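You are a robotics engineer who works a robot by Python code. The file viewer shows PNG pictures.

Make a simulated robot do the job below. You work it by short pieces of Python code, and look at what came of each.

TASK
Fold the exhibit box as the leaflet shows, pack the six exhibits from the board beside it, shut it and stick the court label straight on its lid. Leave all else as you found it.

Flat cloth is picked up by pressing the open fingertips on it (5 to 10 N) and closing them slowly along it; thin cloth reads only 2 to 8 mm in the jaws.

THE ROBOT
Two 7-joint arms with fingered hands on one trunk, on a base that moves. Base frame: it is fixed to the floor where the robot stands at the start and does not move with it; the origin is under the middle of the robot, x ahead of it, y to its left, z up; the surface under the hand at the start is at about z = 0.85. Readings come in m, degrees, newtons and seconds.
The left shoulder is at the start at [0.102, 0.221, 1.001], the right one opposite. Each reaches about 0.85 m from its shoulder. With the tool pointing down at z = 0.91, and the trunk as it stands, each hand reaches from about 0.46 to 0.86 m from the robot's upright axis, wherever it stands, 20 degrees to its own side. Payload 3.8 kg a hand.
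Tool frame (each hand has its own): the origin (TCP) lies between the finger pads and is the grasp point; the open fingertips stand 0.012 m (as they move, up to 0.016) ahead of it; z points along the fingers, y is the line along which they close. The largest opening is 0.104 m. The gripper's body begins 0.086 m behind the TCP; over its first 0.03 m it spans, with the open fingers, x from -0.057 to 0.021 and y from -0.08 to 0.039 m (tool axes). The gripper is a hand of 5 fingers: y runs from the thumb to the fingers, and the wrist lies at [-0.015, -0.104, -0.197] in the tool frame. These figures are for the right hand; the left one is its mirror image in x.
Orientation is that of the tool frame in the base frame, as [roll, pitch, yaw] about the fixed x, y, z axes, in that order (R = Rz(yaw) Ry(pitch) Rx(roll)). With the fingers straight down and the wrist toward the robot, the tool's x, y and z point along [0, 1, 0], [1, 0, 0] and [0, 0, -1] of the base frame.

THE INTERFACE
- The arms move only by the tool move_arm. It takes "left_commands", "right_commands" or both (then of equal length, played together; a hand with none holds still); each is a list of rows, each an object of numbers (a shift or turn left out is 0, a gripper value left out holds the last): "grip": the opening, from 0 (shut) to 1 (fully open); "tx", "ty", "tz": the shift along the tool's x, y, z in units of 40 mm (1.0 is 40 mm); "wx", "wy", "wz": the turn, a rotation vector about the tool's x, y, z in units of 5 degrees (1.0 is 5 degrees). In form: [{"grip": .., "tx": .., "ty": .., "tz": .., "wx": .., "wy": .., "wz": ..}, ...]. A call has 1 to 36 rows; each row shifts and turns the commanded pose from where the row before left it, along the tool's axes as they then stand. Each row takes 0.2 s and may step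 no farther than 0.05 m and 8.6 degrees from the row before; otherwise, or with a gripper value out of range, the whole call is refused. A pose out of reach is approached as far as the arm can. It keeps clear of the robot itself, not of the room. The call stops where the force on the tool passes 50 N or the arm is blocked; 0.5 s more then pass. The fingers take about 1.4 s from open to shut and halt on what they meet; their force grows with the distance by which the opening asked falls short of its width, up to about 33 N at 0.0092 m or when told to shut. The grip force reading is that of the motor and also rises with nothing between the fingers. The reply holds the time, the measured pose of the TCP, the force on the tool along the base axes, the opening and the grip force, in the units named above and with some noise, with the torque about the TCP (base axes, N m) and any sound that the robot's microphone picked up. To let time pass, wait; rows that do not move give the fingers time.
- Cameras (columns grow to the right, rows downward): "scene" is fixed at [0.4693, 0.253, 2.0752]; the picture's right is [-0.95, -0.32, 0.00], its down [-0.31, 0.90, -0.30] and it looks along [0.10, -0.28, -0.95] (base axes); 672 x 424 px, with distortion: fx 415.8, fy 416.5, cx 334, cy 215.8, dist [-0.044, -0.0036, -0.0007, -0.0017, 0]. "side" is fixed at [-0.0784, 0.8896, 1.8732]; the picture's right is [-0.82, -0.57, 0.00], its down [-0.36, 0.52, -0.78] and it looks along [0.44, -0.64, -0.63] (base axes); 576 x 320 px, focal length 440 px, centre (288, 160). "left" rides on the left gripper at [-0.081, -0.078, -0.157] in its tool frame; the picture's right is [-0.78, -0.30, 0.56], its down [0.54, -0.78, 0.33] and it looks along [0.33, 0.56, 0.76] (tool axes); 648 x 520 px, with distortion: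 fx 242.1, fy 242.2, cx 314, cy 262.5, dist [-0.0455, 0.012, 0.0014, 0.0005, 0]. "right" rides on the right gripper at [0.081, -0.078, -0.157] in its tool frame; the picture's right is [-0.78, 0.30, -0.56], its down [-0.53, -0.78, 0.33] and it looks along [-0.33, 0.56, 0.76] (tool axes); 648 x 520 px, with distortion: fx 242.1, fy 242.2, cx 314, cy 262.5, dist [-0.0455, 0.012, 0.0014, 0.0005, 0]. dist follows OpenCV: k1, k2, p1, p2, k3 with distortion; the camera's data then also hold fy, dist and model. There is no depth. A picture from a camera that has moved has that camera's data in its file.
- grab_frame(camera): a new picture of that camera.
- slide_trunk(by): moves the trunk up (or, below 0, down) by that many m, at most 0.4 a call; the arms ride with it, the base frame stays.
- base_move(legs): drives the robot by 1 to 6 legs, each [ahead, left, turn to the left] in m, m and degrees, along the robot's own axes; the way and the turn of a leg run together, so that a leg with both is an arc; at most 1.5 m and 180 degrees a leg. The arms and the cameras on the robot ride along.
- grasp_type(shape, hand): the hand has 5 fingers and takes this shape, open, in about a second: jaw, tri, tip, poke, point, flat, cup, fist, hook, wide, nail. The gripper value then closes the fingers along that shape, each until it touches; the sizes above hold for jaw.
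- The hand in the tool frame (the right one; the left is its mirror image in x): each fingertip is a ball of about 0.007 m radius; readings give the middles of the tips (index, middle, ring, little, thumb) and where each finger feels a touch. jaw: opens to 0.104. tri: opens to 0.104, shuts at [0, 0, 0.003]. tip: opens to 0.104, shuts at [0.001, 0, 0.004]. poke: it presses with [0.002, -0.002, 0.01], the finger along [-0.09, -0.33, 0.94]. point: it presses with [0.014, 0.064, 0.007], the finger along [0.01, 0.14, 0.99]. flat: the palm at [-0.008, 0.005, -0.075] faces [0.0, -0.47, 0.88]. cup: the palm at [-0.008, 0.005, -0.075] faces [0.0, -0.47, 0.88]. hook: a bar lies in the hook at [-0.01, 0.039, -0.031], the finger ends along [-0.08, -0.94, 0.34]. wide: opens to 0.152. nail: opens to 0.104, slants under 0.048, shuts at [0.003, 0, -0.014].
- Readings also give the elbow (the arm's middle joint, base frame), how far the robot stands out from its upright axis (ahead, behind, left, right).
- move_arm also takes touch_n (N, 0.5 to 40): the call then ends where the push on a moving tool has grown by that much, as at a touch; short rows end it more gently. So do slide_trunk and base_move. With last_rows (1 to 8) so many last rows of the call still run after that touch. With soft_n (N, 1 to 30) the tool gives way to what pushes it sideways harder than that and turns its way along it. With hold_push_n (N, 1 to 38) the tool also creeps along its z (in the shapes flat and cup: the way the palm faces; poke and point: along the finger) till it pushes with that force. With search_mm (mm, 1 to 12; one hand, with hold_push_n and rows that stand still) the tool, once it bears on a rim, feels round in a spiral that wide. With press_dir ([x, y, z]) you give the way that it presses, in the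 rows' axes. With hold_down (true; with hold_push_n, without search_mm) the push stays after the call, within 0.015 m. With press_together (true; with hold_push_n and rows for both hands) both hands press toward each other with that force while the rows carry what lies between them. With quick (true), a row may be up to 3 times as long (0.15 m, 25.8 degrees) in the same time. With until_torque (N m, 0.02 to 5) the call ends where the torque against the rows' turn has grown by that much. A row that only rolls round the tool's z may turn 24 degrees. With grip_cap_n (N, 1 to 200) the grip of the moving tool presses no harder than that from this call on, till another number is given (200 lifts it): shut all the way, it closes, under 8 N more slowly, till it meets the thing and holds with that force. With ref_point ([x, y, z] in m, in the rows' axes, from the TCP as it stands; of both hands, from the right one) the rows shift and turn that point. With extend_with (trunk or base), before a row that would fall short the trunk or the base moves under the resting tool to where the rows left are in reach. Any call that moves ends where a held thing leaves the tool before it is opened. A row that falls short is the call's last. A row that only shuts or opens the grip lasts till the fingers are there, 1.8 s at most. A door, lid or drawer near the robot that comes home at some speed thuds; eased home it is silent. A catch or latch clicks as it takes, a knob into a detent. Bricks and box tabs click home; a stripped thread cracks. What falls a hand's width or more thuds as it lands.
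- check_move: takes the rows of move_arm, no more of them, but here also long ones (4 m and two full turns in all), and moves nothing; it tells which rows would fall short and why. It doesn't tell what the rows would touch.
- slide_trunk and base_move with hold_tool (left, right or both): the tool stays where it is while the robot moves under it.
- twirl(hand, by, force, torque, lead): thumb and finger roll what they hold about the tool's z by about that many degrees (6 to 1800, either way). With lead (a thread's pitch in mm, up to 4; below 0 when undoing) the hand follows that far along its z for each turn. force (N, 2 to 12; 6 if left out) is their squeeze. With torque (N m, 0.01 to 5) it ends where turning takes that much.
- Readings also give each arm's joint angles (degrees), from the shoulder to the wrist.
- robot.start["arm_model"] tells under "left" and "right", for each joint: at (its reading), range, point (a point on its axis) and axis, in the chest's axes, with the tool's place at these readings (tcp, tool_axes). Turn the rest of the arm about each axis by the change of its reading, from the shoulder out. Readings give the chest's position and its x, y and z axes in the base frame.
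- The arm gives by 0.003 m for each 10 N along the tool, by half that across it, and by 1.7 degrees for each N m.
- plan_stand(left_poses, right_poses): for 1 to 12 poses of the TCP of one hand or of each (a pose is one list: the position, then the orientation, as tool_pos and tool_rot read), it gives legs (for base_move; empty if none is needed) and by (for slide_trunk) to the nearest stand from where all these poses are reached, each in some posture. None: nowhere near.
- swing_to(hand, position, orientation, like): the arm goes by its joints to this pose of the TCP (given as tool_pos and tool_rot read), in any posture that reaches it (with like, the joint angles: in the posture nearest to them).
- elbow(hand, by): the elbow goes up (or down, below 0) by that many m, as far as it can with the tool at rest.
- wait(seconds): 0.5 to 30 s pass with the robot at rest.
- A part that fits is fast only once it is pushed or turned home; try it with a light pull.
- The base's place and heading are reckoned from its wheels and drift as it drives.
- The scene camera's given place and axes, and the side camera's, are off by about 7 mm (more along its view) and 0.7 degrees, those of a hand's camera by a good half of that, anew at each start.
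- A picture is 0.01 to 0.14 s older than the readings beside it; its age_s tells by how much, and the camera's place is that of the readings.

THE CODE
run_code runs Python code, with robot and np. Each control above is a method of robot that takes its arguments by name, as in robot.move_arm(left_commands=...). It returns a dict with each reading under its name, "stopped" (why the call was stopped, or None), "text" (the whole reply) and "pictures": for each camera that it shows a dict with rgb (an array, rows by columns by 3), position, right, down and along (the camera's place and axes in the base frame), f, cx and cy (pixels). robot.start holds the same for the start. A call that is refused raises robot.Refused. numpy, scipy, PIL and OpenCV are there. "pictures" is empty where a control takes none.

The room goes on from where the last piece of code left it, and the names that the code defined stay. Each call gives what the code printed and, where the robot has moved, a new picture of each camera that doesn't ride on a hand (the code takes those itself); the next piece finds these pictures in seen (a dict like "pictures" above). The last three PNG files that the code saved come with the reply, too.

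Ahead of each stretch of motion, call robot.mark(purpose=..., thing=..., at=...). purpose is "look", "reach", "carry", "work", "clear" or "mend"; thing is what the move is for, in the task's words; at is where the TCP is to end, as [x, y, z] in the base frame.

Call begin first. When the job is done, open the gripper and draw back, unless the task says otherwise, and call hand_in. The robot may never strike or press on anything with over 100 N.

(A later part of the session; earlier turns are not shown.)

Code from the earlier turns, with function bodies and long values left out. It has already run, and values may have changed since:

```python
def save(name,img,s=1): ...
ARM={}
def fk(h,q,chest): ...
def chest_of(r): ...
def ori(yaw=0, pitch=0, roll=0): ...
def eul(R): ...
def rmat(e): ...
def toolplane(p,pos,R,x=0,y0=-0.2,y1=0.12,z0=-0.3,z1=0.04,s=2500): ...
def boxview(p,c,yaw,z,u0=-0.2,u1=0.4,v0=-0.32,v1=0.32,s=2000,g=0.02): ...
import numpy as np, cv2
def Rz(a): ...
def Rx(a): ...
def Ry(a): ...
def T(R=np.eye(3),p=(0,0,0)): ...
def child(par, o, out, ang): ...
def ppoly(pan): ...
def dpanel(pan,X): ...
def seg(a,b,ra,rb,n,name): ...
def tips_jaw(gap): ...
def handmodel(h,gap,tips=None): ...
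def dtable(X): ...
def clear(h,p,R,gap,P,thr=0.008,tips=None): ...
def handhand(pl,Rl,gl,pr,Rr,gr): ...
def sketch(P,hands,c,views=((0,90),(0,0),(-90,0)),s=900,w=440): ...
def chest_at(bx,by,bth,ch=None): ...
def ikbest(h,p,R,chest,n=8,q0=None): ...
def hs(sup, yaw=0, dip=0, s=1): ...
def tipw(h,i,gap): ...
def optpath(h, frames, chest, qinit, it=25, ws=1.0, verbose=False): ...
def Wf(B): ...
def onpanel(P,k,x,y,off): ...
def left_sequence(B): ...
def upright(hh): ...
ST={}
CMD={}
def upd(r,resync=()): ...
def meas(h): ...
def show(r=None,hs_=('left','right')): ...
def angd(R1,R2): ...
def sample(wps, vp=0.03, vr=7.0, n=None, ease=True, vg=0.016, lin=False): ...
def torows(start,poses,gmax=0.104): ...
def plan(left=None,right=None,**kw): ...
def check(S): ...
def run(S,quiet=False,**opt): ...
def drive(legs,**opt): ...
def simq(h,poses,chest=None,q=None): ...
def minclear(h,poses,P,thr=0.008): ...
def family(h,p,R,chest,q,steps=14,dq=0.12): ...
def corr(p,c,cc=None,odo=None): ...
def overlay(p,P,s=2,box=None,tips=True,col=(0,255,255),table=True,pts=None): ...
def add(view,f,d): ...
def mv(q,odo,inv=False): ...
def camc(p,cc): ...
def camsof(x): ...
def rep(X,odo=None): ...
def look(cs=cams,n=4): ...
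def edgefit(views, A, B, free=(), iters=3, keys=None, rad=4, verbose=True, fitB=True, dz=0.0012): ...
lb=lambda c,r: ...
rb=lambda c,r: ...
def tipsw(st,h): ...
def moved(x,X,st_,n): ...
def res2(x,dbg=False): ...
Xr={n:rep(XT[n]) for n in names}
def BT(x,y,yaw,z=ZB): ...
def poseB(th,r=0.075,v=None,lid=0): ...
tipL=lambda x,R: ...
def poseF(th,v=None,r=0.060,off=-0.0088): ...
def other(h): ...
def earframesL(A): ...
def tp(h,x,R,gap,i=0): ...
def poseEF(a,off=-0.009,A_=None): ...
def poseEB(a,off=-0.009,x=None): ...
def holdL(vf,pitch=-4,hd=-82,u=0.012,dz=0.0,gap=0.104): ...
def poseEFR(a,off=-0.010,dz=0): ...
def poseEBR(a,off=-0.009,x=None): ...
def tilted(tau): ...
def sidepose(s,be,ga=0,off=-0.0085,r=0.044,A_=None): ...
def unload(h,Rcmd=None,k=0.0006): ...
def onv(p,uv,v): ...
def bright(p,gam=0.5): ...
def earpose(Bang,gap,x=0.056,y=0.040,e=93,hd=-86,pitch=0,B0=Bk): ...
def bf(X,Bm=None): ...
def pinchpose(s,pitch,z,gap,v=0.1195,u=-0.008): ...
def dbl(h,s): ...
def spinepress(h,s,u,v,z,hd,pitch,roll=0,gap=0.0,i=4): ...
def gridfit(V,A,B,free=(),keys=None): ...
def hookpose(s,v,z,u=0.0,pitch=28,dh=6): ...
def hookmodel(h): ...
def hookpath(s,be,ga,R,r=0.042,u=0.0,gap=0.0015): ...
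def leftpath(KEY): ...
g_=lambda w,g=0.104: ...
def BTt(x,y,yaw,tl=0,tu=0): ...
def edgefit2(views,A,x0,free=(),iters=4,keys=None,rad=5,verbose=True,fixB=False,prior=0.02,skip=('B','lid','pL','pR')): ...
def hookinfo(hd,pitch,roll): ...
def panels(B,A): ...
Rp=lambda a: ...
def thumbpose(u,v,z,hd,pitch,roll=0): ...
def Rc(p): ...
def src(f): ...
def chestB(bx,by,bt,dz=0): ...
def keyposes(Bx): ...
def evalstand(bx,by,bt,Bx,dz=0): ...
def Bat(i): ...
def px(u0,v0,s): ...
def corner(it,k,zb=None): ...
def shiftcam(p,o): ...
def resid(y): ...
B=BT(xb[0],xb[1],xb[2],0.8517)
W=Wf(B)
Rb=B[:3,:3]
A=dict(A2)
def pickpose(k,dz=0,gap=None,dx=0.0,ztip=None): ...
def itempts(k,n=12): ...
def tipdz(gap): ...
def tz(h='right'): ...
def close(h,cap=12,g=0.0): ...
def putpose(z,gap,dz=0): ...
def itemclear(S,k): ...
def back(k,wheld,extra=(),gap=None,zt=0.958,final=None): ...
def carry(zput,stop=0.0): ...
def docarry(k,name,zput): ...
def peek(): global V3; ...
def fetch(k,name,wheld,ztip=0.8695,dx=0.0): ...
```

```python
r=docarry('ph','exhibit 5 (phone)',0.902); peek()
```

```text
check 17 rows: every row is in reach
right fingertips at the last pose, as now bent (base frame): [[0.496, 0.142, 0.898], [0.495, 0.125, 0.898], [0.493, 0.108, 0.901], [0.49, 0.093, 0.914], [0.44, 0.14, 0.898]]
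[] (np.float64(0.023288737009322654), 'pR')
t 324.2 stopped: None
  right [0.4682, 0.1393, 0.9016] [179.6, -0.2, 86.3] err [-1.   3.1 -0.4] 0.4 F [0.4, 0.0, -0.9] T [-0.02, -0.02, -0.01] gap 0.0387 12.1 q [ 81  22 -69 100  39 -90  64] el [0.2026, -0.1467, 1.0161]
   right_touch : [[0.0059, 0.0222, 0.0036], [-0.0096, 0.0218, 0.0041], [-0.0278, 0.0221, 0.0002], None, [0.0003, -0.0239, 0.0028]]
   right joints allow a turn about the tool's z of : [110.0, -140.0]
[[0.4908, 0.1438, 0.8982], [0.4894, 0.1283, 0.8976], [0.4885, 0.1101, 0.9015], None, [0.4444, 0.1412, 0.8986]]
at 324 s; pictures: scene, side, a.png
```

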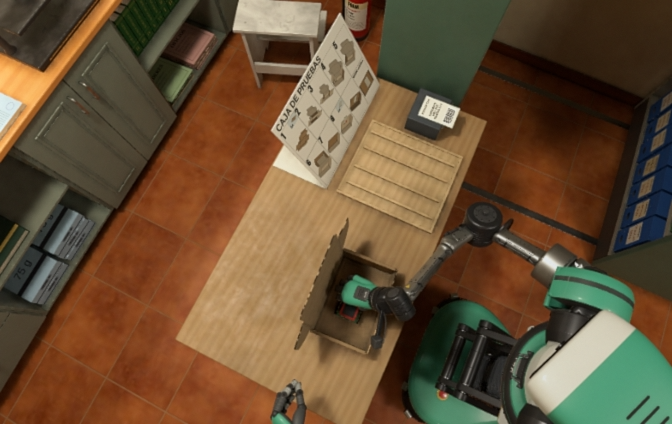

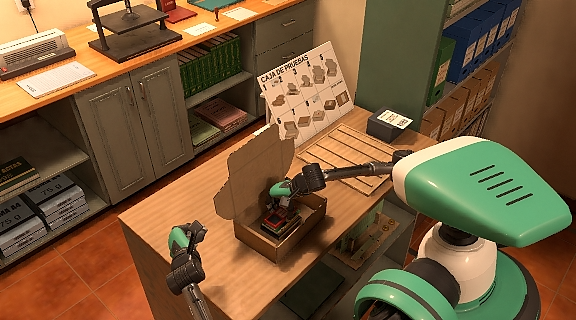

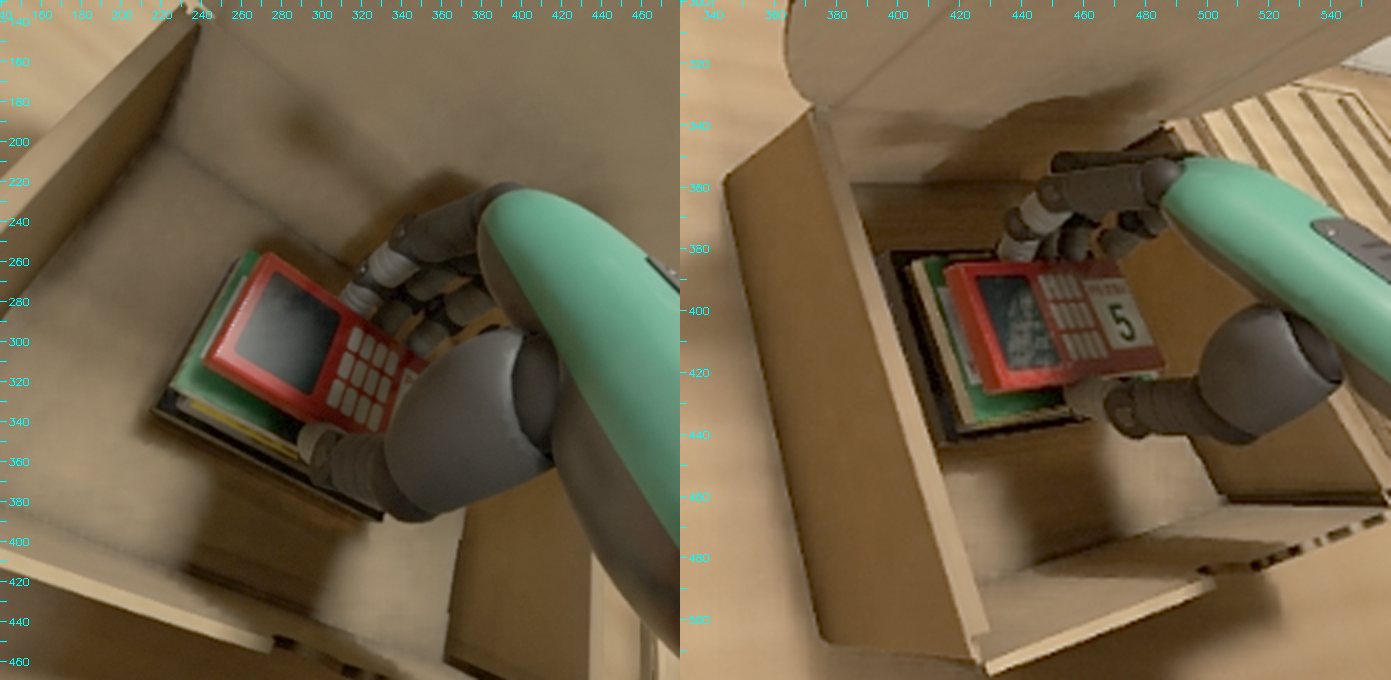

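```python
V=look(['scene','side','left'],4)
xb,A=edgefit2([V['scene'],V['side'],V['left']],A,[B[0,3],B[1,3],np.degrees(np.arctan2(B[1,0],B[0,0])),0.0],free=('lid','flL','flR','tuck'),rad=4,iters=3)
P=panels(B,A)
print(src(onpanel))
print([np.round(bf(x),4) for x in ppoly(P['tuck'])[[0,3]]],[np.round(bf(x),4) for x in ppoly(P['flL'])])
def tuckpose(t,v,lag=0,x=0.046,roll=0,gap=0.0,AA=None,hd=0):
    AA=dict(AA or A); AA['tuck']=t; M=panels(B,AA)['tuck'][0]
    X=M[:3,:3]@np.array([x,v,0])+M[:3,3]
    ang=AA['B']+AA['lid']+t-90
    R=Rb@ori(hd,ang+lag,0)@Ry(roll)
    return (X-R@np.array([0,0,0.003]),R,gap)
ch=chest_of(ST)
for h,v in(('right',-0.03),('left',0.03)):
    for lag in (10,15,20,30):
        for roll in (0,15,-15):
            p,R,_=tuckpose(0,v,lag,roll=roll); fam=family(h,p,R,ch,np.radians(ST[h+'_joint angles']))
            mg=[np.degrees(np.minimum(q-ARM[h]['lim'][:,0],ARM[h]['lim'][:,1]-q).min()) for q,e in fam]; i=int(np.argmax(mg))
            o=simq(h,[(p,R,0)])[0]
            print(h,lag,roll,'z',np.round(R[:,2],2),o[:3],'best',round(mg[i]),np.round(np.degrees(fam[i][0])))
```

```text
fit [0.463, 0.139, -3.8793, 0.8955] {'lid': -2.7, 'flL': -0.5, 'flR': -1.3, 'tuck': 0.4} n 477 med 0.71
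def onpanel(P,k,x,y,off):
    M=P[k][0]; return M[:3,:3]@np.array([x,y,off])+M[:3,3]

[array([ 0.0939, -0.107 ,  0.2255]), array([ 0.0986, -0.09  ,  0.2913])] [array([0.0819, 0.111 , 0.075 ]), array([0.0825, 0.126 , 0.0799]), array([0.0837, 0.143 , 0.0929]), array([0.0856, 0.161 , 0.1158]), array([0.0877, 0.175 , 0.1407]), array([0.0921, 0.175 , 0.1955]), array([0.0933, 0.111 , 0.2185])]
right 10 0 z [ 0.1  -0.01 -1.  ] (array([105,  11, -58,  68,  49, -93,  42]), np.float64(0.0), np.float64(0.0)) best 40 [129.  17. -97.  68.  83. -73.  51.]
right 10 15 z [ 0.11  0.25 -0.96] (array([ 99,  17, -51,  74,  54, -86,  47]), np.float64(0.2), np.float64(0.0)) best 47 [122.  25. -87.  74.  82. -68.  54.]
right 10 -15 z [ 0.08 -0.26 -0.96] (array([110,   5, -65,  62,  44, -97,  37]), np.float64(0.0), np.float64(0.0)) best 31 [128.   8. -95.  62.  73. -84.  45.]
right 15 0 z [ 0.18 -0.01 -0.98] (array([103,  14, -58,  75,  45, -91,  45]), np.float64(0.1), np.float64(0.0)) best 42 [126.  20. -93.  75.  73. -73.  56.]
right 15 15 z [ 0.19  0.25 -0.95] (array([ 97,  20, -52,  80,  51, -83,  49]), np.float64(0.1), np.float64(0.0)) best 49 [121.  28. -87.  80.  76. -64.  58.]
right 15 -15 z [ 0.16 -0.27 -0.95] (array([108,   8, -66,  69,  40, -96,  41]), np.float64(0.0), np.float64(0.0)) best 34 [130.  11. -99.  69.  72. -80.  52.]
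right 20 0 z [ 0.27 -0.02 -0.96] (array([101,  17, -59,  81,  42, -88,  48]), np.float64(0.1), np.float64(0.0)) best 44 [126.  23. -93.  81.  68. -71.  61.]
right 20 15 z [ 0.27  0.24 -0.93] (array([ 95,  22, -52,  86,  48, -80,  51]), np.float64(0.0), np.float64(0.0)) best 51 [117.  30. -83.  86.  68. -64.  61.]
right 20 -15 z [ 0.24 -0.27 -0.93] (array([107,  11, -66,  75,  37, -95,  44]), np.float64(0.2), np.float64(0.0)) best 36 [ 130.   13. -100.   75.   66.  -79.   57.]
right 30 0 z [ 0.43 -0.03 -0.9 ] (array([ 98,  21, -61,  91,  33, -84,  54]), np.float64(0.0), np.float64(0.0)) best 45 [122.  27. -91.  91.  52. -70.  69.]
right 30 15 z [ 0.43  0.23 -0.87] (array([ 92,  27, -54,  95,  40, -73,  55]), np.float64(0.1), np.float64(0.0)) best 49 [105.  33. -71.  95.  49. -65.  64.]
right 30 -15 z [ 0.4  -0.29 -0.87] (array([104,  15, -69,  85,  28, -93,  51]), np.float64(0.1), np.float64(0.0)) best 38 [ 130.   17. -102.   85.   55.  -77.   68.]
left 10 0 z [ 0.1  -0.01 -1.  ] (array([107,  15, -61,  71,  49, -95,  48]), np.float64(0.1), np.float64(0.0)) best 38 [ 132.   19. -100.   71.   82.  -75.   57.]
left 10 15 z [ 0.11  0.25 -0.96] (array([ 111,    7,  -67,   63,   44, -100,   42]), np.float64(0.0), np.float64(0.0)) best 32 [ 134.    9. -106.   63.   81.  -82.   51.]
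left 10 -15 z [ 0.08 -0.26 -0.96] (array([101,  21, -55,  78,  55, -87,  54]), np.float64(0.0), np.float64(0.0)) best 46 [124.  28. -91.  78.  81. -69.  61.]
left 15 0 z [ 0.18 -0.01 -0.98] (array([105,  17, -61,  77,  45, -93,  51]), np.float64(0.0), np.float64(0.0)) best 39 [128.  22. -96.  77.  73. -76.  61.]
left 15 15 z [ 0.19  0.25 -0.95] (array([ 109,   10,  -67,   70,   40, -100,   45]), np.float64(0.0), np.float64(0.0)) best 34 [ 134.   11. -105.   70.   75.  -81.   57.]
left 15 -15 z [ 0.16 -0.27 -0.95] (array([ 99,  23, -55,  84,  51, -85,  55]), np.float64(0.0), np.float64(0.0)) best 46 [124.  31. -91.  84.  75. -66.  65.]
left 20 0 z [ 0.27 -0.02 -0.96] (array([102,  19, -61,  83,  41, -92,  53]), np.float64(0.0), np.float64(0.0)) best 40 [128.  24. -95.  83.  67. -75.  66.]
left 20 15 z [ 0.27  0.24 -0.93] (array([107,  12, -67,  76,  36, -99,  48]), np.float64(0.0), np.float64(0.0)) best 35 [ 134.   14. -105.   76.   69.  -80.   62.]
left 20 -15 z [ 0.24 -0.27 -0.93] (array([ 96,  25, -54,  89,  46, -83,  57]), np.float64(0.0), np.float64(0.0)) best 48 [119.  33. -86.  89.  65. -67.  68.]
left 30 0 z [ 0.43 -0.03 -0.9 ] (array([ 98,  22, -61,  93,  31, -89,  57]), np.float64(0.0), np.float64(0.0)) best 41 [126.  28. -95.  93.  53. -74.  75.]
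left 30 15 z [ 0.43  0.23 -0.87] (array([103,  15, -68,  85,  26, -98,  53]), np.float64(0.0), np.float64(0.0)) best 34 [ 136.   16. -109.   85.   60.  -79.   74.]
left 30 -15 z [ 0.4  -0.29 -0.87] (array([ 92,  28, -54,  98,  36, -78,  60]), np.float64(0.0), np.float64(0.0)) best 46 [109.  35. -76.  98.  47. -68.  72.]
at 324 s; pictures: none, as the robot has not moved
```

```python
p,R,g=CMD['right']
pt,Rt,_=tuckpose(0,-0.03,10,roll=8)
first=[(p+[0,0,-0.001],R,0.054),(p+[0,0,0.0],R,0.054)]
w=[(p+[0,0,0.03],R,0.054,0.6),(W(0.0,-0.012,0.17),Rb@ori(0,6)@Ry(3),0.046),(W(0.018,-0.025,0.285),Rb@ori(0,13)@Ry(6),0.04),(W(0.062,-0.03,0.322),Rt,0.04),(pt-Rt[:,2]*0.04,Rt,0.04,0.7)]
S={'right':first+sample([first[-1]]+w,vp=0.037)}
check(S); print(minclear('right',S['right'][2:],P,0.02))
print(min(handhand(*CMD['left'],*s) for s in S['right']))
for o in simq('right',S['right'])[::3]: print(o)
```

```text
check 14 rows: every row is in reach
right fingertips at the last pose, as now bent (base frame): [[0.58, 0.098, 1.165], [0.58, 0.081, 1.162], [0.578, 0.064, 1.164], [0.573, 0.048, 1.174], [0.524, 0.096, 1.16]]
[(17.8, 9, 'tuck', 'middle_tip'), (19.3, 9, 'tuck', 'ring_tip')]
(181.4, 'thumb_tip', 'cam')
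(array([ 81,  22, -68,  99,  39, -90,  63]), np.float64(0.0), np.float64(0.0), array([ 0.2 , -0.15,  1.02]))
(array([ 83,  21, -67,  99,  41, -93,  62]), np.float64(0.0), np.float64(0.0), array([ 0.21, -0.14,  1.03]))
(array([ 89,  24, -60, 104,  45, -97,  62]), np.float64(0.0), np.float64(0.0), array([ 0.21, -0.16,  1.06]))
(array([ 98,  23, -54,  99,  48, -98,  57]), np.float64(0.0), np.float64(0.0), array([ 0.21, -0.16,  1.11]))
(array([107,  13, -52,  69,  53, -93,  43]), np.float64(0.0), np.float64(0.0), array([ 0.22, -0.11,  1.15]))
at 324 s; pictures: scene, side
```

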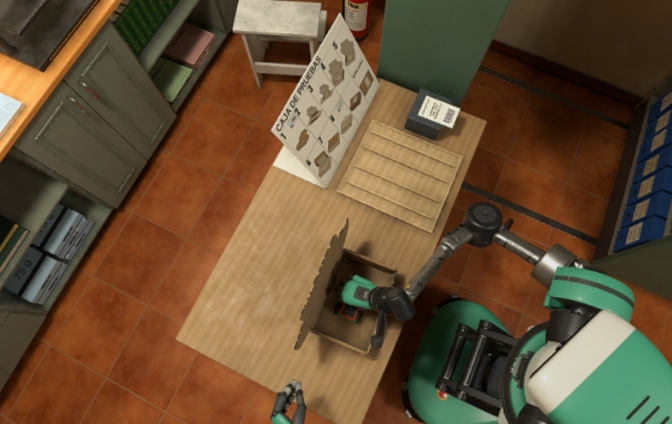

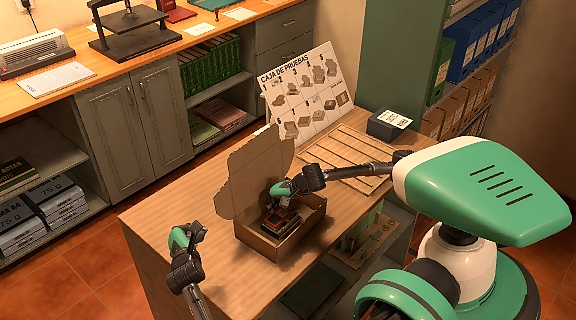

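```python
w[2]=(W(0.014,-0.025,0.29),)+w[2][1:]; w[3]=(W(0.06,-0.03,0.326),Rt,0.04,0.8)
S={'right':first+sample([first[-1]]+w,vp=0.03)}
print(minclear('right',S['right'][2:],P,0.025))
robot.mark(purpose='reach',thing="exhibit box lid's tuck",at=[float(x) for x in pt])
r=run(S)
V=look(['scene','side','left','right'],4)
xb,A=edgefit2(list(V.values()),A,[B[0,3],B[1,3],np.degrees(np.arctan2(B[1,0],B[0,0]))],free=('lid','flL','flR','tuck'),rad=4,iters=4)
Pn=panels(BTt(*xb),A)
save('a.png',np.hstack([overlay(bright(V['right'],0.7),Pn,1.5),overlay(bright(V['left'],0.7),Pn,1.5,(250,0,648,520))]))
```

```text
[(18.6, 13, 'tuck', 'middle_tip'), (20.6, 13, 'tuck', 'ring_tip'), (20.8, 13, 'tuck', 'index_tip')]
t 328.0 stopped: None
  right [0.5527, 0.0927, 1.1644] [174.5, -7.9, 87.3] err [-2.3  1.1 -1. ] 0.2 F [-0.6, -0.4, 0.1] T [-0.02, 0.02, -0.03] gap 0.0405 0.0 q [106  13 -52  68  53 -92  42] el [0.2279, -0.1088, 1.1504]
   right joints allow a turn about the tool's z of : [60.0, -70.0]
fit [0.4637, 0.1352, -3.8203] {'lid': -2.2, 'flL': -0.7, 'flR': -1.2, 'tuck': -1.8} n 555 med 0.77
at 328 s; pictures: scene, side, a.png
```

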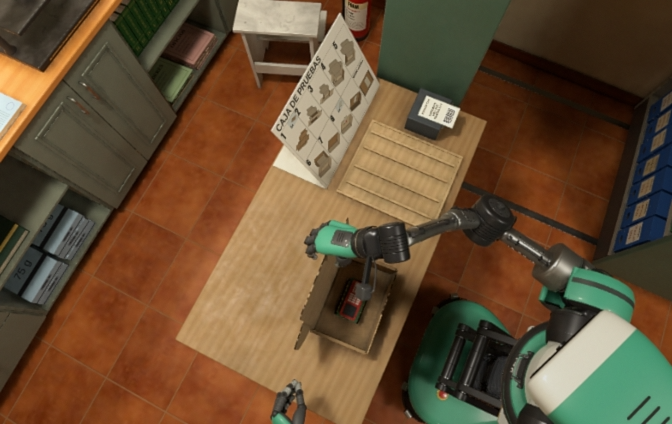

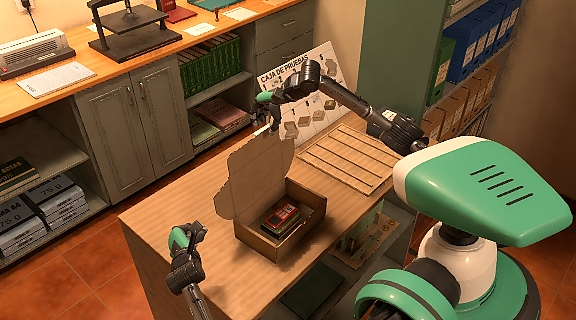

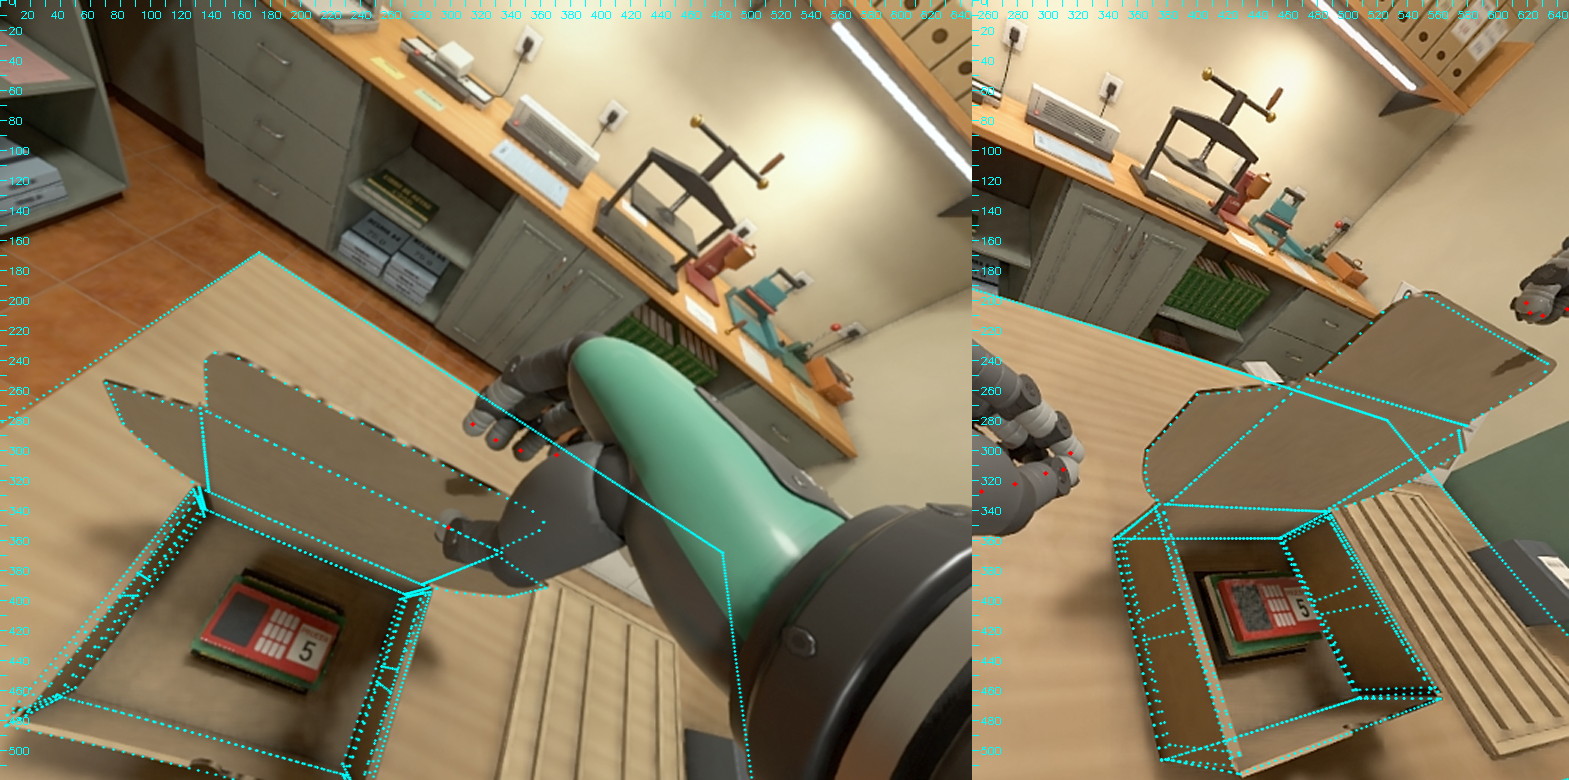

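```python
B=BT(xb[0],xb[1],xb[2],0.8517); W=Wf(B); Rb=B[:3,:3]; P=panels(B,A)
def handpts(h,p,R,g):
    X,r,n=handmodel(h,g); return X@R.T+p,r,n
def flappose(h,phi,AA,extra=0.0,x=0.046,y=0.105):
    s=1 if h=='left' else -1; k='flL' if s==1 else 'flR'; AA=dict(AA); AA[k]=phi; pan=panels(B,AA)[k]; M=pan[0]
    R=Rb@hs(0,np.interp(phi,[0,130],[5,35]),np.interp(phi,[0,130],[25,20]),s)
    X0=M[:3,:3]@np.array([x,-s*y,0])+M[:3,3]; n=-M[:3,2]
    for off in np.arange(0.05,-0.01,-0.00025):
        X,r,nm_=handpts(h,X0+n*off,R,0.004); d=dpanel(pan,X)-r-0.0005
        if d.min()<0: break
    i=d.argmin(); loc=(X[i]-M[:3,3])@M[:3,:3]
    return (X0+n*(off+extra),R,0.004),(nm_[i],np.round(loc,3).tolist(),round(off,4))
for phi in (0,20,45,70,90,110,132,140):
    ps,info=flappose('left',phi,A); AA=dict(A,flL=phi)
    print(phi,np.round(bf(ps[0]),3),info,[c for c in clear('left',*ps,panels(B,AA),0.02) if c[1]!='flL'],simq('left',[ps])[0][:2],handhand(*ps,*tuckpose(0,-0.03,10,roll=8)))
```

```text
0 [0.117 0.157 0.177] (np.str_('thumb'), [0.072, -0.117, -0.009], np.float64(0.0277)) [] (array([ 60,  47, -30,  88,  88, -48,  46]), np.float64(0.0)) (185.2, 'index_tip', 'index_tip')
20 [0.092 0.161 0.179] (np.str_('thumb'), [0.06, -0.109, -0.01], np.float64(0.0197)) [] (array([ 55,  54, -31,  99,  82, -42,  59]), np.float64(0.0)) (187.3, 'index_tip', 'index_tip')
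45 [0.07  0.157 0.18 ] (np.str_('thumb_tip'), [0.048, -0.103, -0.009], np.float64(0.019)) [] (array([ 50,  59, -30, 109,  69, -38,  78]), np.float64(0.1)) (185.1, 'index_tip', 'index_tip')
70 [0.052 0.143 0.181] (np.str_('thumb_tip'), [0.051, -0.103, -0.009], np.float64(0.0177)) [] (array([ 46,  59, -28, 118,  51, -40,  97]), np.float64(0.0)) (176.4, 'index_tip', 'index_tip')
90 [0.043 0.127 0.182] (np.str_('thumb_tip'), [0.054, -0.103, -0.009], np.float64(0.016)) [] (array([ 44,  56, -27, 123,  38, -47, 108]), np.float64(0.0)) (165.0, 'index_tip', 'index_tip')
110 [0.041 0.108 0.182] (np.str_('thumb_tip'), [0.055, -0.103, -0.009], np.float64(0.0137)) [] (array([ 44,  49, -28, 125,  27, -54, 114]), np.float64(0.1)) (150.7, 'index_tip', 'thumb_tip')
132 [0.045 0.092 0.182] (np.str_('index_tip'), [0.038, -0.11, -0.008], np.float64(0.0152)) [] (array([ 44,  43, -31, 126,  17, -61, 118]), np.float64(0.0)) (137.2, 'index_tip', 'thumb_tip')
140 [0.047 0.086 0.182] (np.str_('index_tip'), [0.039, -0.11, -0.008], np.float64(0.0162)) [] (array([ 45,  42, -32, 125,  16, -61, 118]), np.float64(0.0)) (132.5, 'index_tip', 'thumb_tip')
at 328 s; pictures: none, as the robot has not moved
```

```python
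pt,Rt,_=tuckpose(A['tuck']+3,-0.03,7,roll=8)
p0=flappose('left',0,A,0.008)[0]
wL=[(W(0.115,0.235,0.175),p0[1],0.0),(W(0.130,0.19,0.177),p0[1],0.0),(p0[0],p0[1],0.0,0.6)]
wR=[(pt-Rt[:,2]*0.012,Rt,0.03),(pt,Rt,0.022,0.6),(pt,Rt,0.0)]
S=plan(left=wL,right=wR,vp=0.022,vg=0.011)
print(minclear('left',S['left'],P,0.015)); check(S)
robot.mark(purpose='reach',thing="exhibit box lid's tuck and left flap",at=[float(x) for x in pt])
r=run(S,grip_cap_n=10); print(tz())
```

```text
[(8.0, 9, 'flL', 'thumb')]
check 10 rows: every row is in reach
left fingertips at the last pose, as now bent (base frame): [[0.604, 0.278, 1.031], [0.601, 0.286, 1.016], [0.603, 0.296, 1.002], [0.604, 0.313, 0.995], [0.597, 0.282, 1.027]]
right fingertips at the last pose, as now bent (base frame): [[0.582, 0.105, 1.124], [0.581, 0.088, 1.122], [0.581, 0.072, 1.124], [0.581, 0.055, 1.134], [0.527, 0.103, 1.121]]
t 331.2 stopped: None
  left [0.599, 0.2843, 1.0282] [179.7, 64.8, 90.9] err [0.2 0.7 0.3] 0.2 F [0.3, -0.4, -0.2] T [0.0, 0.01, 0.0] gap 0.0 9.8 q [ 61  46 -31  86  88 -48  45] el [0.202, 0.5812, 0.9894]
  right [0.5551, 0.1004, 1.1251] [175.7, -7.9, 87.0] err [-1.   1.8 -1.1] 0.3 F [-0.2, -1.3, -0.5] T [-0.05, 0.06, 0.17] gap 0.0 10.0 q [102  14 -53  72  51 -91  44] el [0.2302, -0.1141, 1.1257]
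   right_touch : [[0.0058, 0.0002, 0.0031], [-0.0108, -0.0012, 0.0026], [-0.0281, -0.0013, -0.0003], [-0.0442, -0.0002, -0.0125], [-0.0003, -0.0037, 0.0031]]
   left joints allow a turn about the tool's z of : [80.0, -100.0]
   right joints allow a turn about the tool's z of : [60.0, -80.0]
[[0.5559, 0.1065, 1.1229], [0.5536, 0.0901, 1.121], [0.5523, 0.0726, 1.1214], [0.5516, 0.055, 1.1314], [0.5517, 0.1007, 1.1217]]
at 331 s; pictures: scene, side
```

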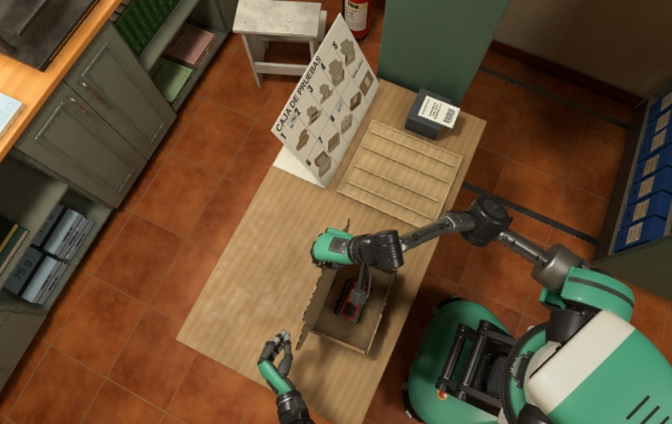

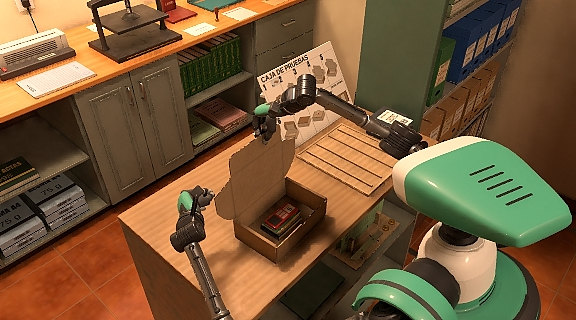

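```python
def refit(free=('lid','flL','flR','tuck'),cs=('scene','side','left','right'),rad=5,iters=4,n=3,fix=False,**kw):
    global V,B,W,Rb,A,P
    V=look(list(cs),n); A.update(kw)
    xb,A=edgefit2(list(V.values()),A,[B[0,3],B[1,3],np.degrees(np.arctan2(B[1,0],B[0,0]))],free=free,rad=rad,iters=iters,fixB=fix)
    B=BT(xb[0],xb[1],xb[2],0.8517); W=Wf(B); Rb=B[:3,:3]; P=panels(B,A)
def views(keys=None):
    Q={k:v for k,v in P.items() if k in (keys or('lid','tuck','flL','flR','F','pL','pR'))}
    save('a.png',np.hstack([overlay(bright(V['left'],0.7),Q,1.3,table=False),overlay(bright(V['right'],0.7),Q,1.3,table=False)]))
    save('b.png',np.hstack([overlay(V['scene'],Q,4.5,(270,200,420,370),table=False),overlay(V['side'],Q,4.5,(190,110,340,280),table=False)]))
refit(lid=0,tuck=3)
wL=[flappose('left',phi,A)[0][:2]+(0.0,) for phi in (0,20,45,70,90,110,122,132)]
S=plan(left=wL,vp=0.011); S['right']=[tuple(CMD['right'])]*len(S['left'])
robot.mark(purpose='work',thing="exhibit box lid's left flap (fold)",at=[float(x) for x in wL[-1][0]])
r=run(S,grip_cap_n=22); print(tz('left'))
refit(flL=128); views()
```

```text
fit [0.4643, 0.1344, -2.8167] {'lid': -0.8, 'flL': -3.3, 'flR': 2.3, 'tuck': -1.4} n 498 med 0.74
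t 334.5 stopped: None
  left [0.5112, 0.2269, 1.0339] [179.8, 70.2, 122.2] err [0.3 3.  1.3] 0.3 F [-0.7, 3.3, 0.2] T [-0.04, -0.04, 0.02] gap 0.0 11.8 q [ 44  43 -31 127  15 -62 120] el [0.1616, 0.576, 0.9343]
  right [0.5549, 0.0993, 1.1254] [175.7, -7.9, 87.0] err [-1.2  0.7 -0.8] 0.3 F [0.5, -2.7, -0.4] T [0.0, 0.06, 0.25] gap 0.0 22.1 q [102  14 -53  72  51 -91  44] el [0.2266, -0.117, 1.1256]
   right_touch : [[0.0078, 0.0001, 0.003], [-0.0102, -0.0009, 0.0037], [-0.0271, -0.0009, -0.0005], [-0.0432, -0.001, -0.0118], [0.0005, -0.0037, 0.0027]]
   left joints allow a turn about the tool's z of : [360.0, -100.0]
   right joints allow a turn about the tool's z of : [60.0, -80.0]
[]
fit [0.4473, 0.1373, -4.2401] {'lid': -6.8, 'flL': 130.6, 'flR': 2.6, 'tuck': 1.9} n 430 med 0.94
at 335 s; pictures: scene, side, a.png, b.png
```

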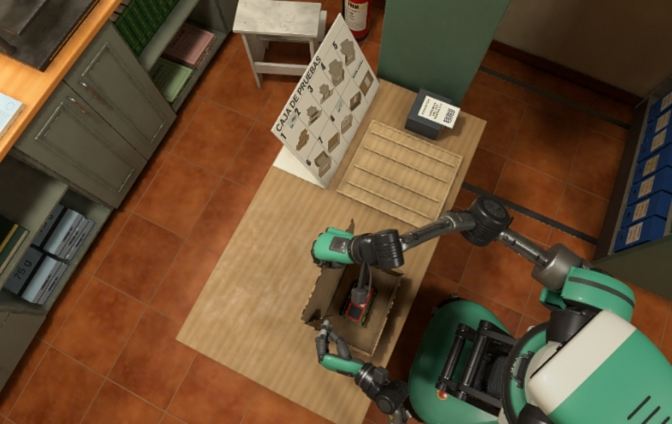

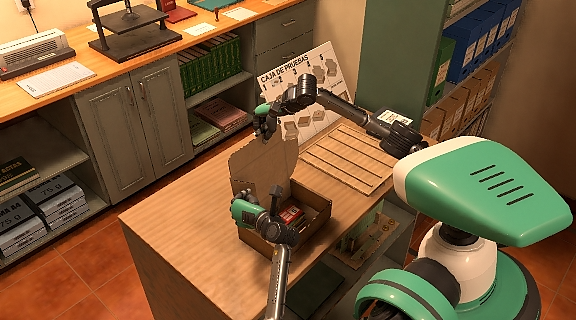

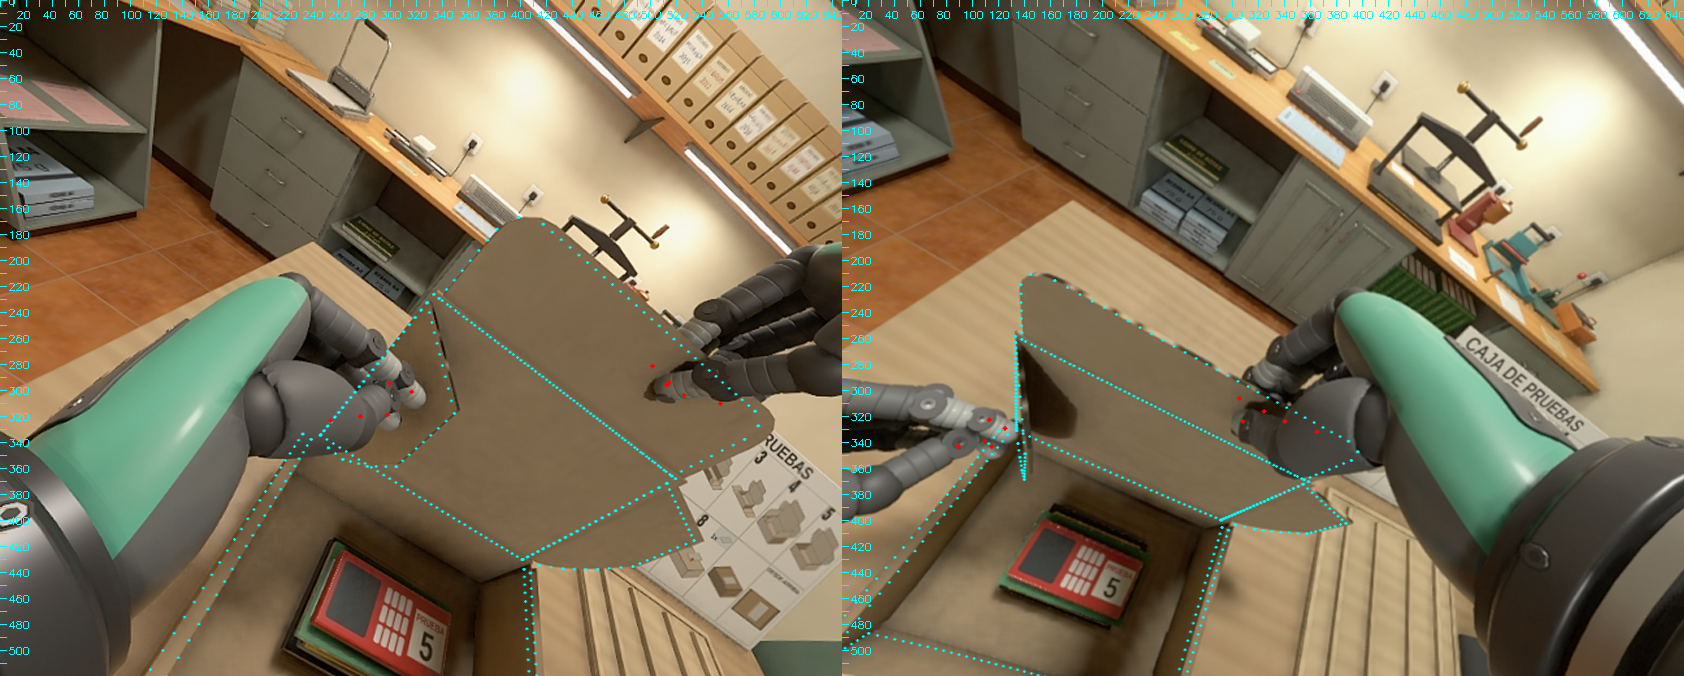

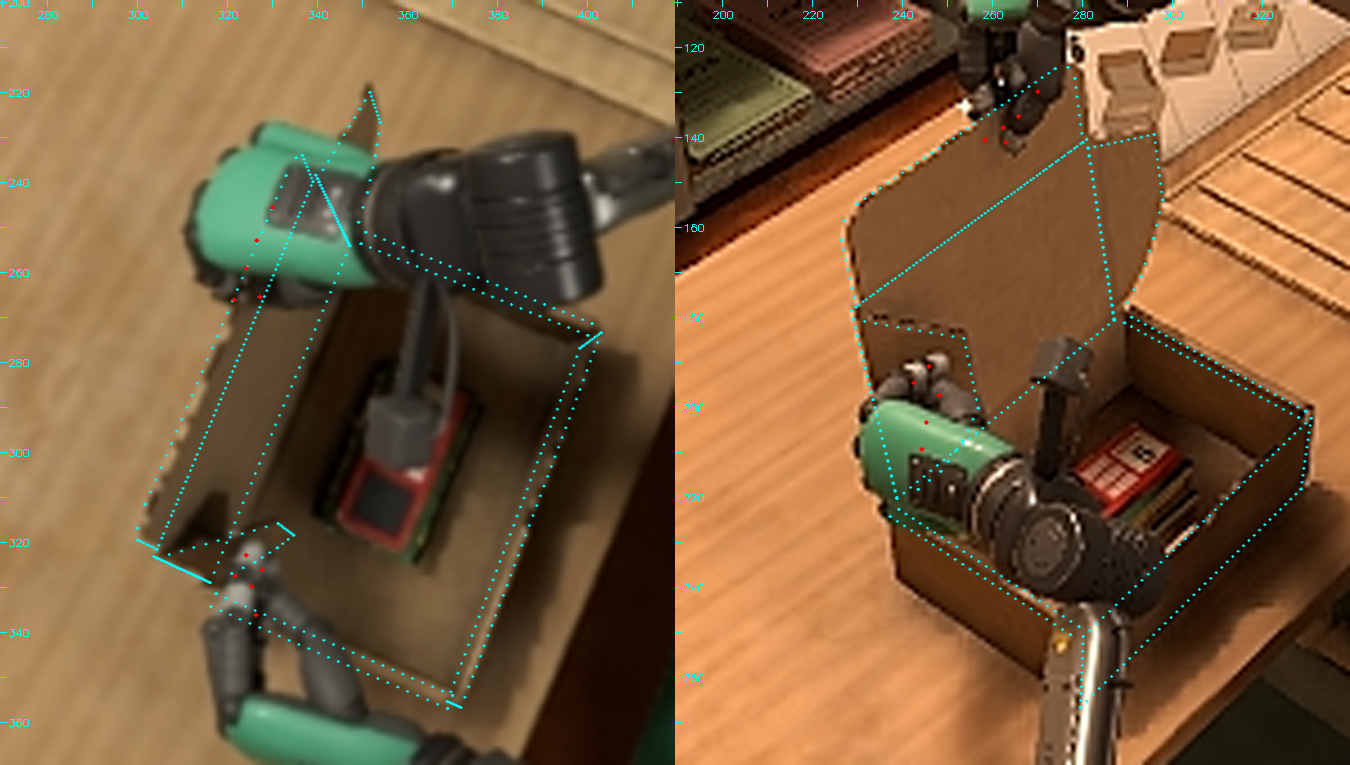

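```python
p,R,g=CMD['left']
wL=[flappose('left',110,A,0.002)[0][:2]+(0.0,),(W(0.03,0.16,0.20),Rb@hs(0,27,28,1),0.0)]
S=plan(left=wL,vp=0.016)
print([c for c in minclear('left',S['left'],dict(P,flL=panels(B,dict(A,flL=85))['flL']),0.012) if c[1]>2])
robot.mark(purpose='clear',thing="exhibit box lid's left flap",at=[float(x) for x in wL[-1][0]])
r=run(S); show(hs_=('right',))
refit(flL=97,rad=7,iters=5); views()
```

```text
[]
t 336.8 stopped: None
  left [0.4893, 0.2961, 1.0513] [179.8, 62.4, 112.6] err [ 0.3  1.4 -0.4] 0.4 F [0.9, 0.4, 0.1] T [-0.03, 0.01, 0.03] gap 0.0 22.2 q [ 43  65 -21 128  48 -52 105] el [0.1216, 0.6535, 1.007]
   right_touch : [[0.0075, 0.0002, 0.0039], [-0.0113, -0.0012, 0.0029], [-0.0277, -0.0025, -0.0008], [-0.0419, -0.0005, -0.0117], [0.0004, -0.0026, 0.0025]]
   left joints allow a turn about the tool's z of : [50.0, -100.0]
t 336.8 stopped: None
  right [0.5555, 0.1011, 1.1246] [175.6, -8.0, 87.1] err [-0.6  2.5 -1.6] 0.4 F [-0.6, -0.5, 0.4] T [0.09, 0.03, 0.12] gap 0.0 21.8 q [102  14 -53  72  51 -91  45] el [0.2255, -0.1156, 1.1282]
   right_touch : [[0.0075, 0.0002, 0.0039], [-0.0113, -0.0012, 0.0029], [-0.0277, -0.0025, -0.0008], [-0.0419, -0.0005, -0.0117], [0.0004, -0.0026, 0.0025]]
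   left joints allow a turn about the tool's z of : [50.0, -100.0]
fit [0.4507, 0.1427, -6.7528] {'lid': -6.4, 'flL': 88.4, 'flR': -0.9, 'tuck': 3.5} n 492 med 0.77
at 337 s; pictures: scene, side, a.png, b.png
```

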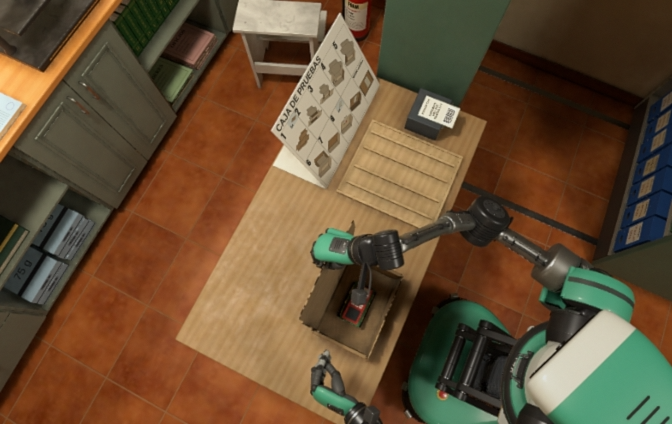

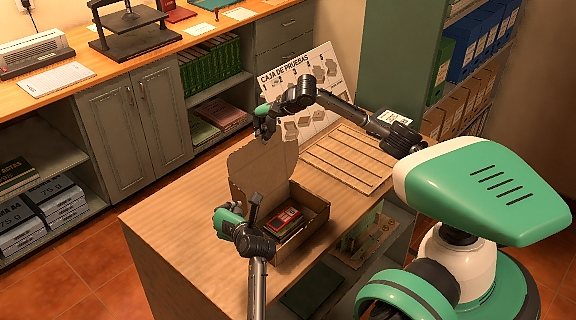

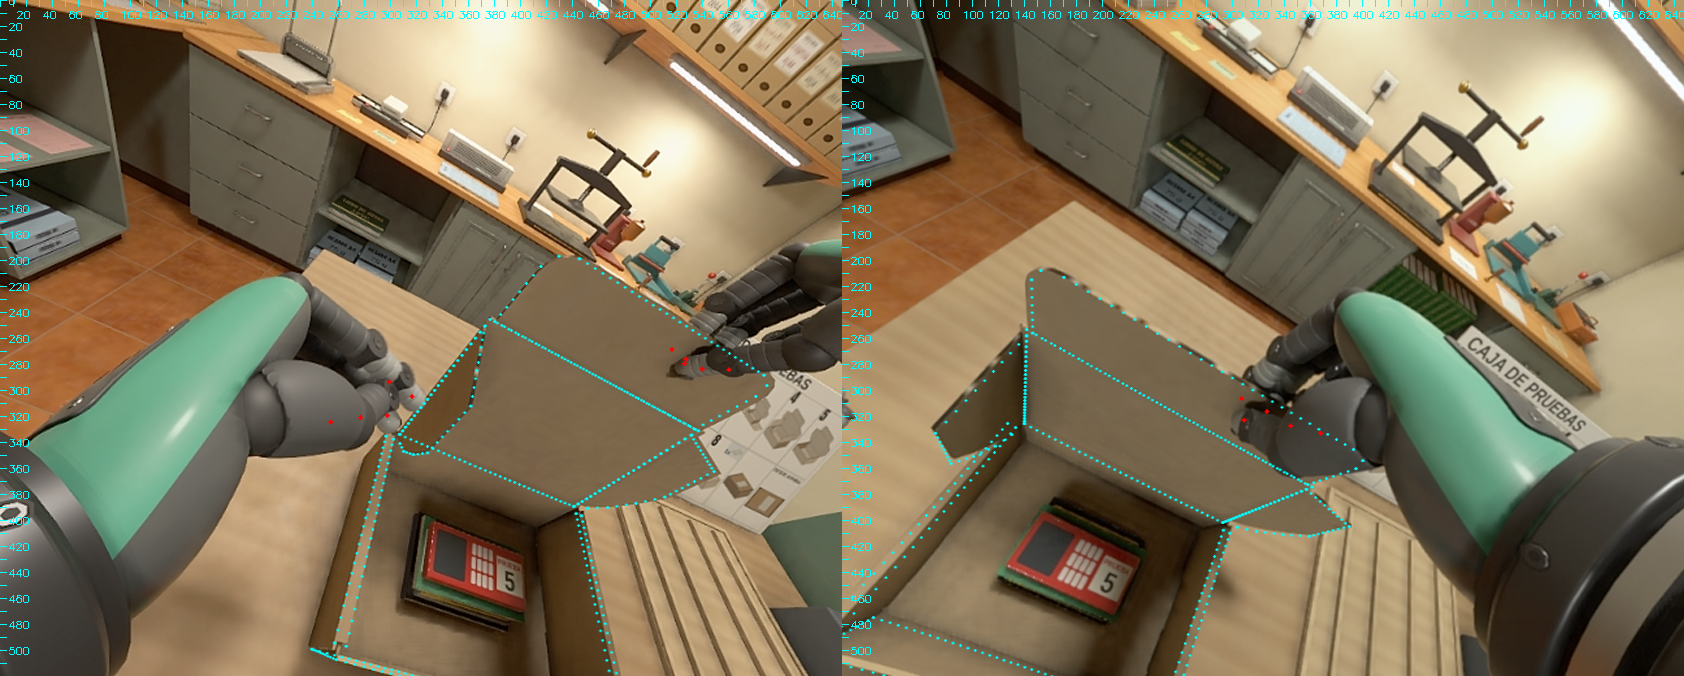

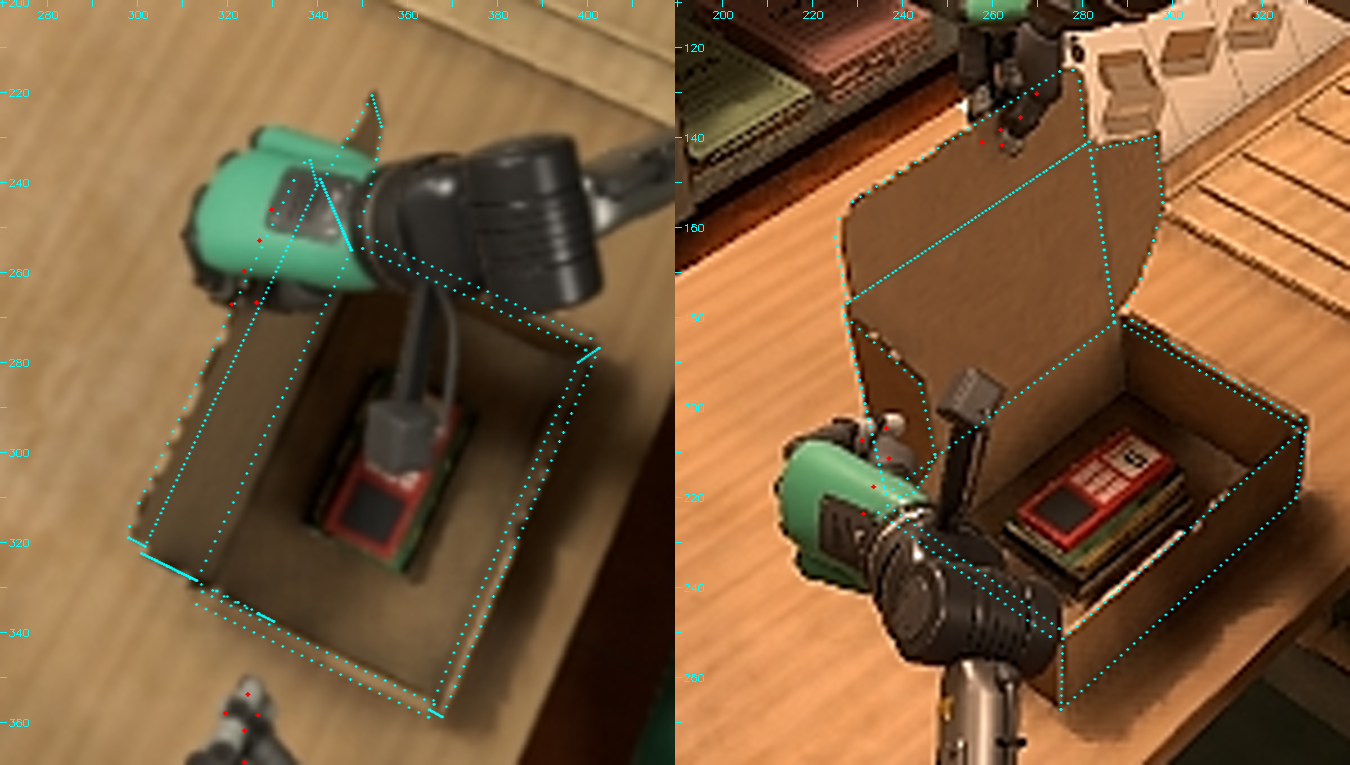

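```python
Ar=dict(A,lid=-4.0,tuck=1.0)
p,R,g=CMD['right']; pl_,Rl_,_=CMD['left']
p0=flappose('right',0,Ar,0.012)[0]
ptL,RtL,_=tuckpose(3,0.03,7,roll=-8,AA=Ar)
firstR=[(p,R,0.022),(p+[0,0,0.003],R,0.034)]
wR=[(p-R[:,2]*0.04,R,0.036,0.7),(W(0.105,-0.12,0.315),Rb@ori(0,8)@Ry(28),0.024),(W(0.125,-0.20,0.255),Rb@hs(0,3,38,-1),0.01),(W(0.145,-0.19,0.19),p0[1],0.0),(p0[0],p0[1],0.0,0.6)]
SR=firstR+sample([firstR[-1]]+wR,vp=0.028); n=len(SR)
wL=[(W(0.04,0.17,0.275),Rb@hs(0,15,48,1),0.018),(W(0.065,0.115,0.325),Rb@ori(0,12)@Ry(-22),0.036),(ptL-RtL[:,2]*0.042,RtL,0.042)]
SL=sample([tuple(CMD['left'])]+wL,n=n)
S={'left':SL,'right':SR}; check(S)
Pr=panels(B,Ar)
print(minclear('left',SL,Pr,0.016)); print(minclear('right',SR[2:],Pr,0.016))
print([handhand(*a,*b)[0] for a,b in zip(SL,SR)])
for o in simq('left',SL)[::4]: print(o)
for o in simq('right',SR)[::4]: print(o)
LF=np.array([Xr[k] for k in('lfBL','lfBR','lfTR','lfTL')]); nLF=np.cross(LF[1]-LF[0],LF[3]-LF[0]); nLF/=np.linalg.norm(nLF)
gridLF=np.array([LF[0]+a*(LF[1]-LF[0])+b*(LF[3]-LF[0]) for a in np.linspace(0,1,30) for b in np.linspace(0,1,25)])
def dleaf(h,poses): 
    out=[]
    for s in poses:
        X,r_,_=handpts(h,*s); out.append((np.linalg.norm(X[:,None]-gridLF[None],axis=-1).min(1)-r_).min())
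    return min(out)
print(dleaf('right',SR))
```

```text
check 17 rows: every row is in reach
left fingertips at the last pose, as now bent (base frame): [[0.549, 0.164, 1.166], [0.544, 0.179, 1.168], [0.559, 0.195, 1.163], [0.562, 0.21, 1.173], [0.562, 0.17, 1.17]]
right fingertips at the last pose, as now bent (base frame): [[0.568, -0.023, 1.028], [0.566, -0.029, 1.015], [0.563, -0.039, 1.0], [0.558, -0.056, 0.992], [0.555, -0.024, 1.025]]
[]
[(8.7, 0, 'tuck', 'thumb_tip'), (9.5, 0, 'tuck', 'thumb'), (11.3, 14, 'flR', 'thumb')]
[183.8, 175.8, 168.0, 163.0, 163.3, 193.1, 234.1, 266.7, 286.5, 301.5, 307.2, 300.0, 292.7, 279.3, 254.6, 226.5, 211.6]
(array([ 46,  65, -22, 127,  51, -54, 102]), np.float64(0.0), np.float64(0.0), array([0.13, 0.65, 1.01]))
(array([ 70,  57, -29, 112,  69, -73,  75]), np.float64(0.0), np.float64(0.0), array([0.19, 0.62, 1.04]))
(array([ 87,  47, -36, 100,  68, -84,  59]), np.float64(0.0), np.float64(0.0), array([0.23, 0.58, 1.08]))
(array([ 98,  35, -46,  91,  62, -89,  49]), np.float64(0.0), np.float64(0.0), array([0.27, 0.52, 1.12]))
(array([108,  18, -55,  72,  57, -94,  46]), np.float64(0.0), np.float64(0.0), array([0.29, 0.44, 1.16]))
(array([102,  14, -53,  71,  51, -91,  44]), np.float64(0.0), np.float64(0.0), array([ 0.23, -0.11,  1.13]))
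(array([105,  14, -51,  68,  53, -92,  43]), np.float64(0.0), np.float64(0.0), array([ 0.23, -0.11,  1.15]))
(array([ 87,  34, -32,  82,  67, -81,  44]), np.float64(0.0), np.float64(0.0), array([ 0.18, -0.21,  1.07]))
(array([ 66,  36, -20,  78,  80, -65,  39]), np.float64(0.0), np.float64(0.0), array([ 0.14, -0.22,  0.99]))
(array([ 57,  34, -20,  84,  79, -57,  42]), np.float64(0.1), np.float64(0.0), array([ 0.13, -0.21,  0.95]))
0.1448501315313814
at 338 s; pictures: scene, side
```

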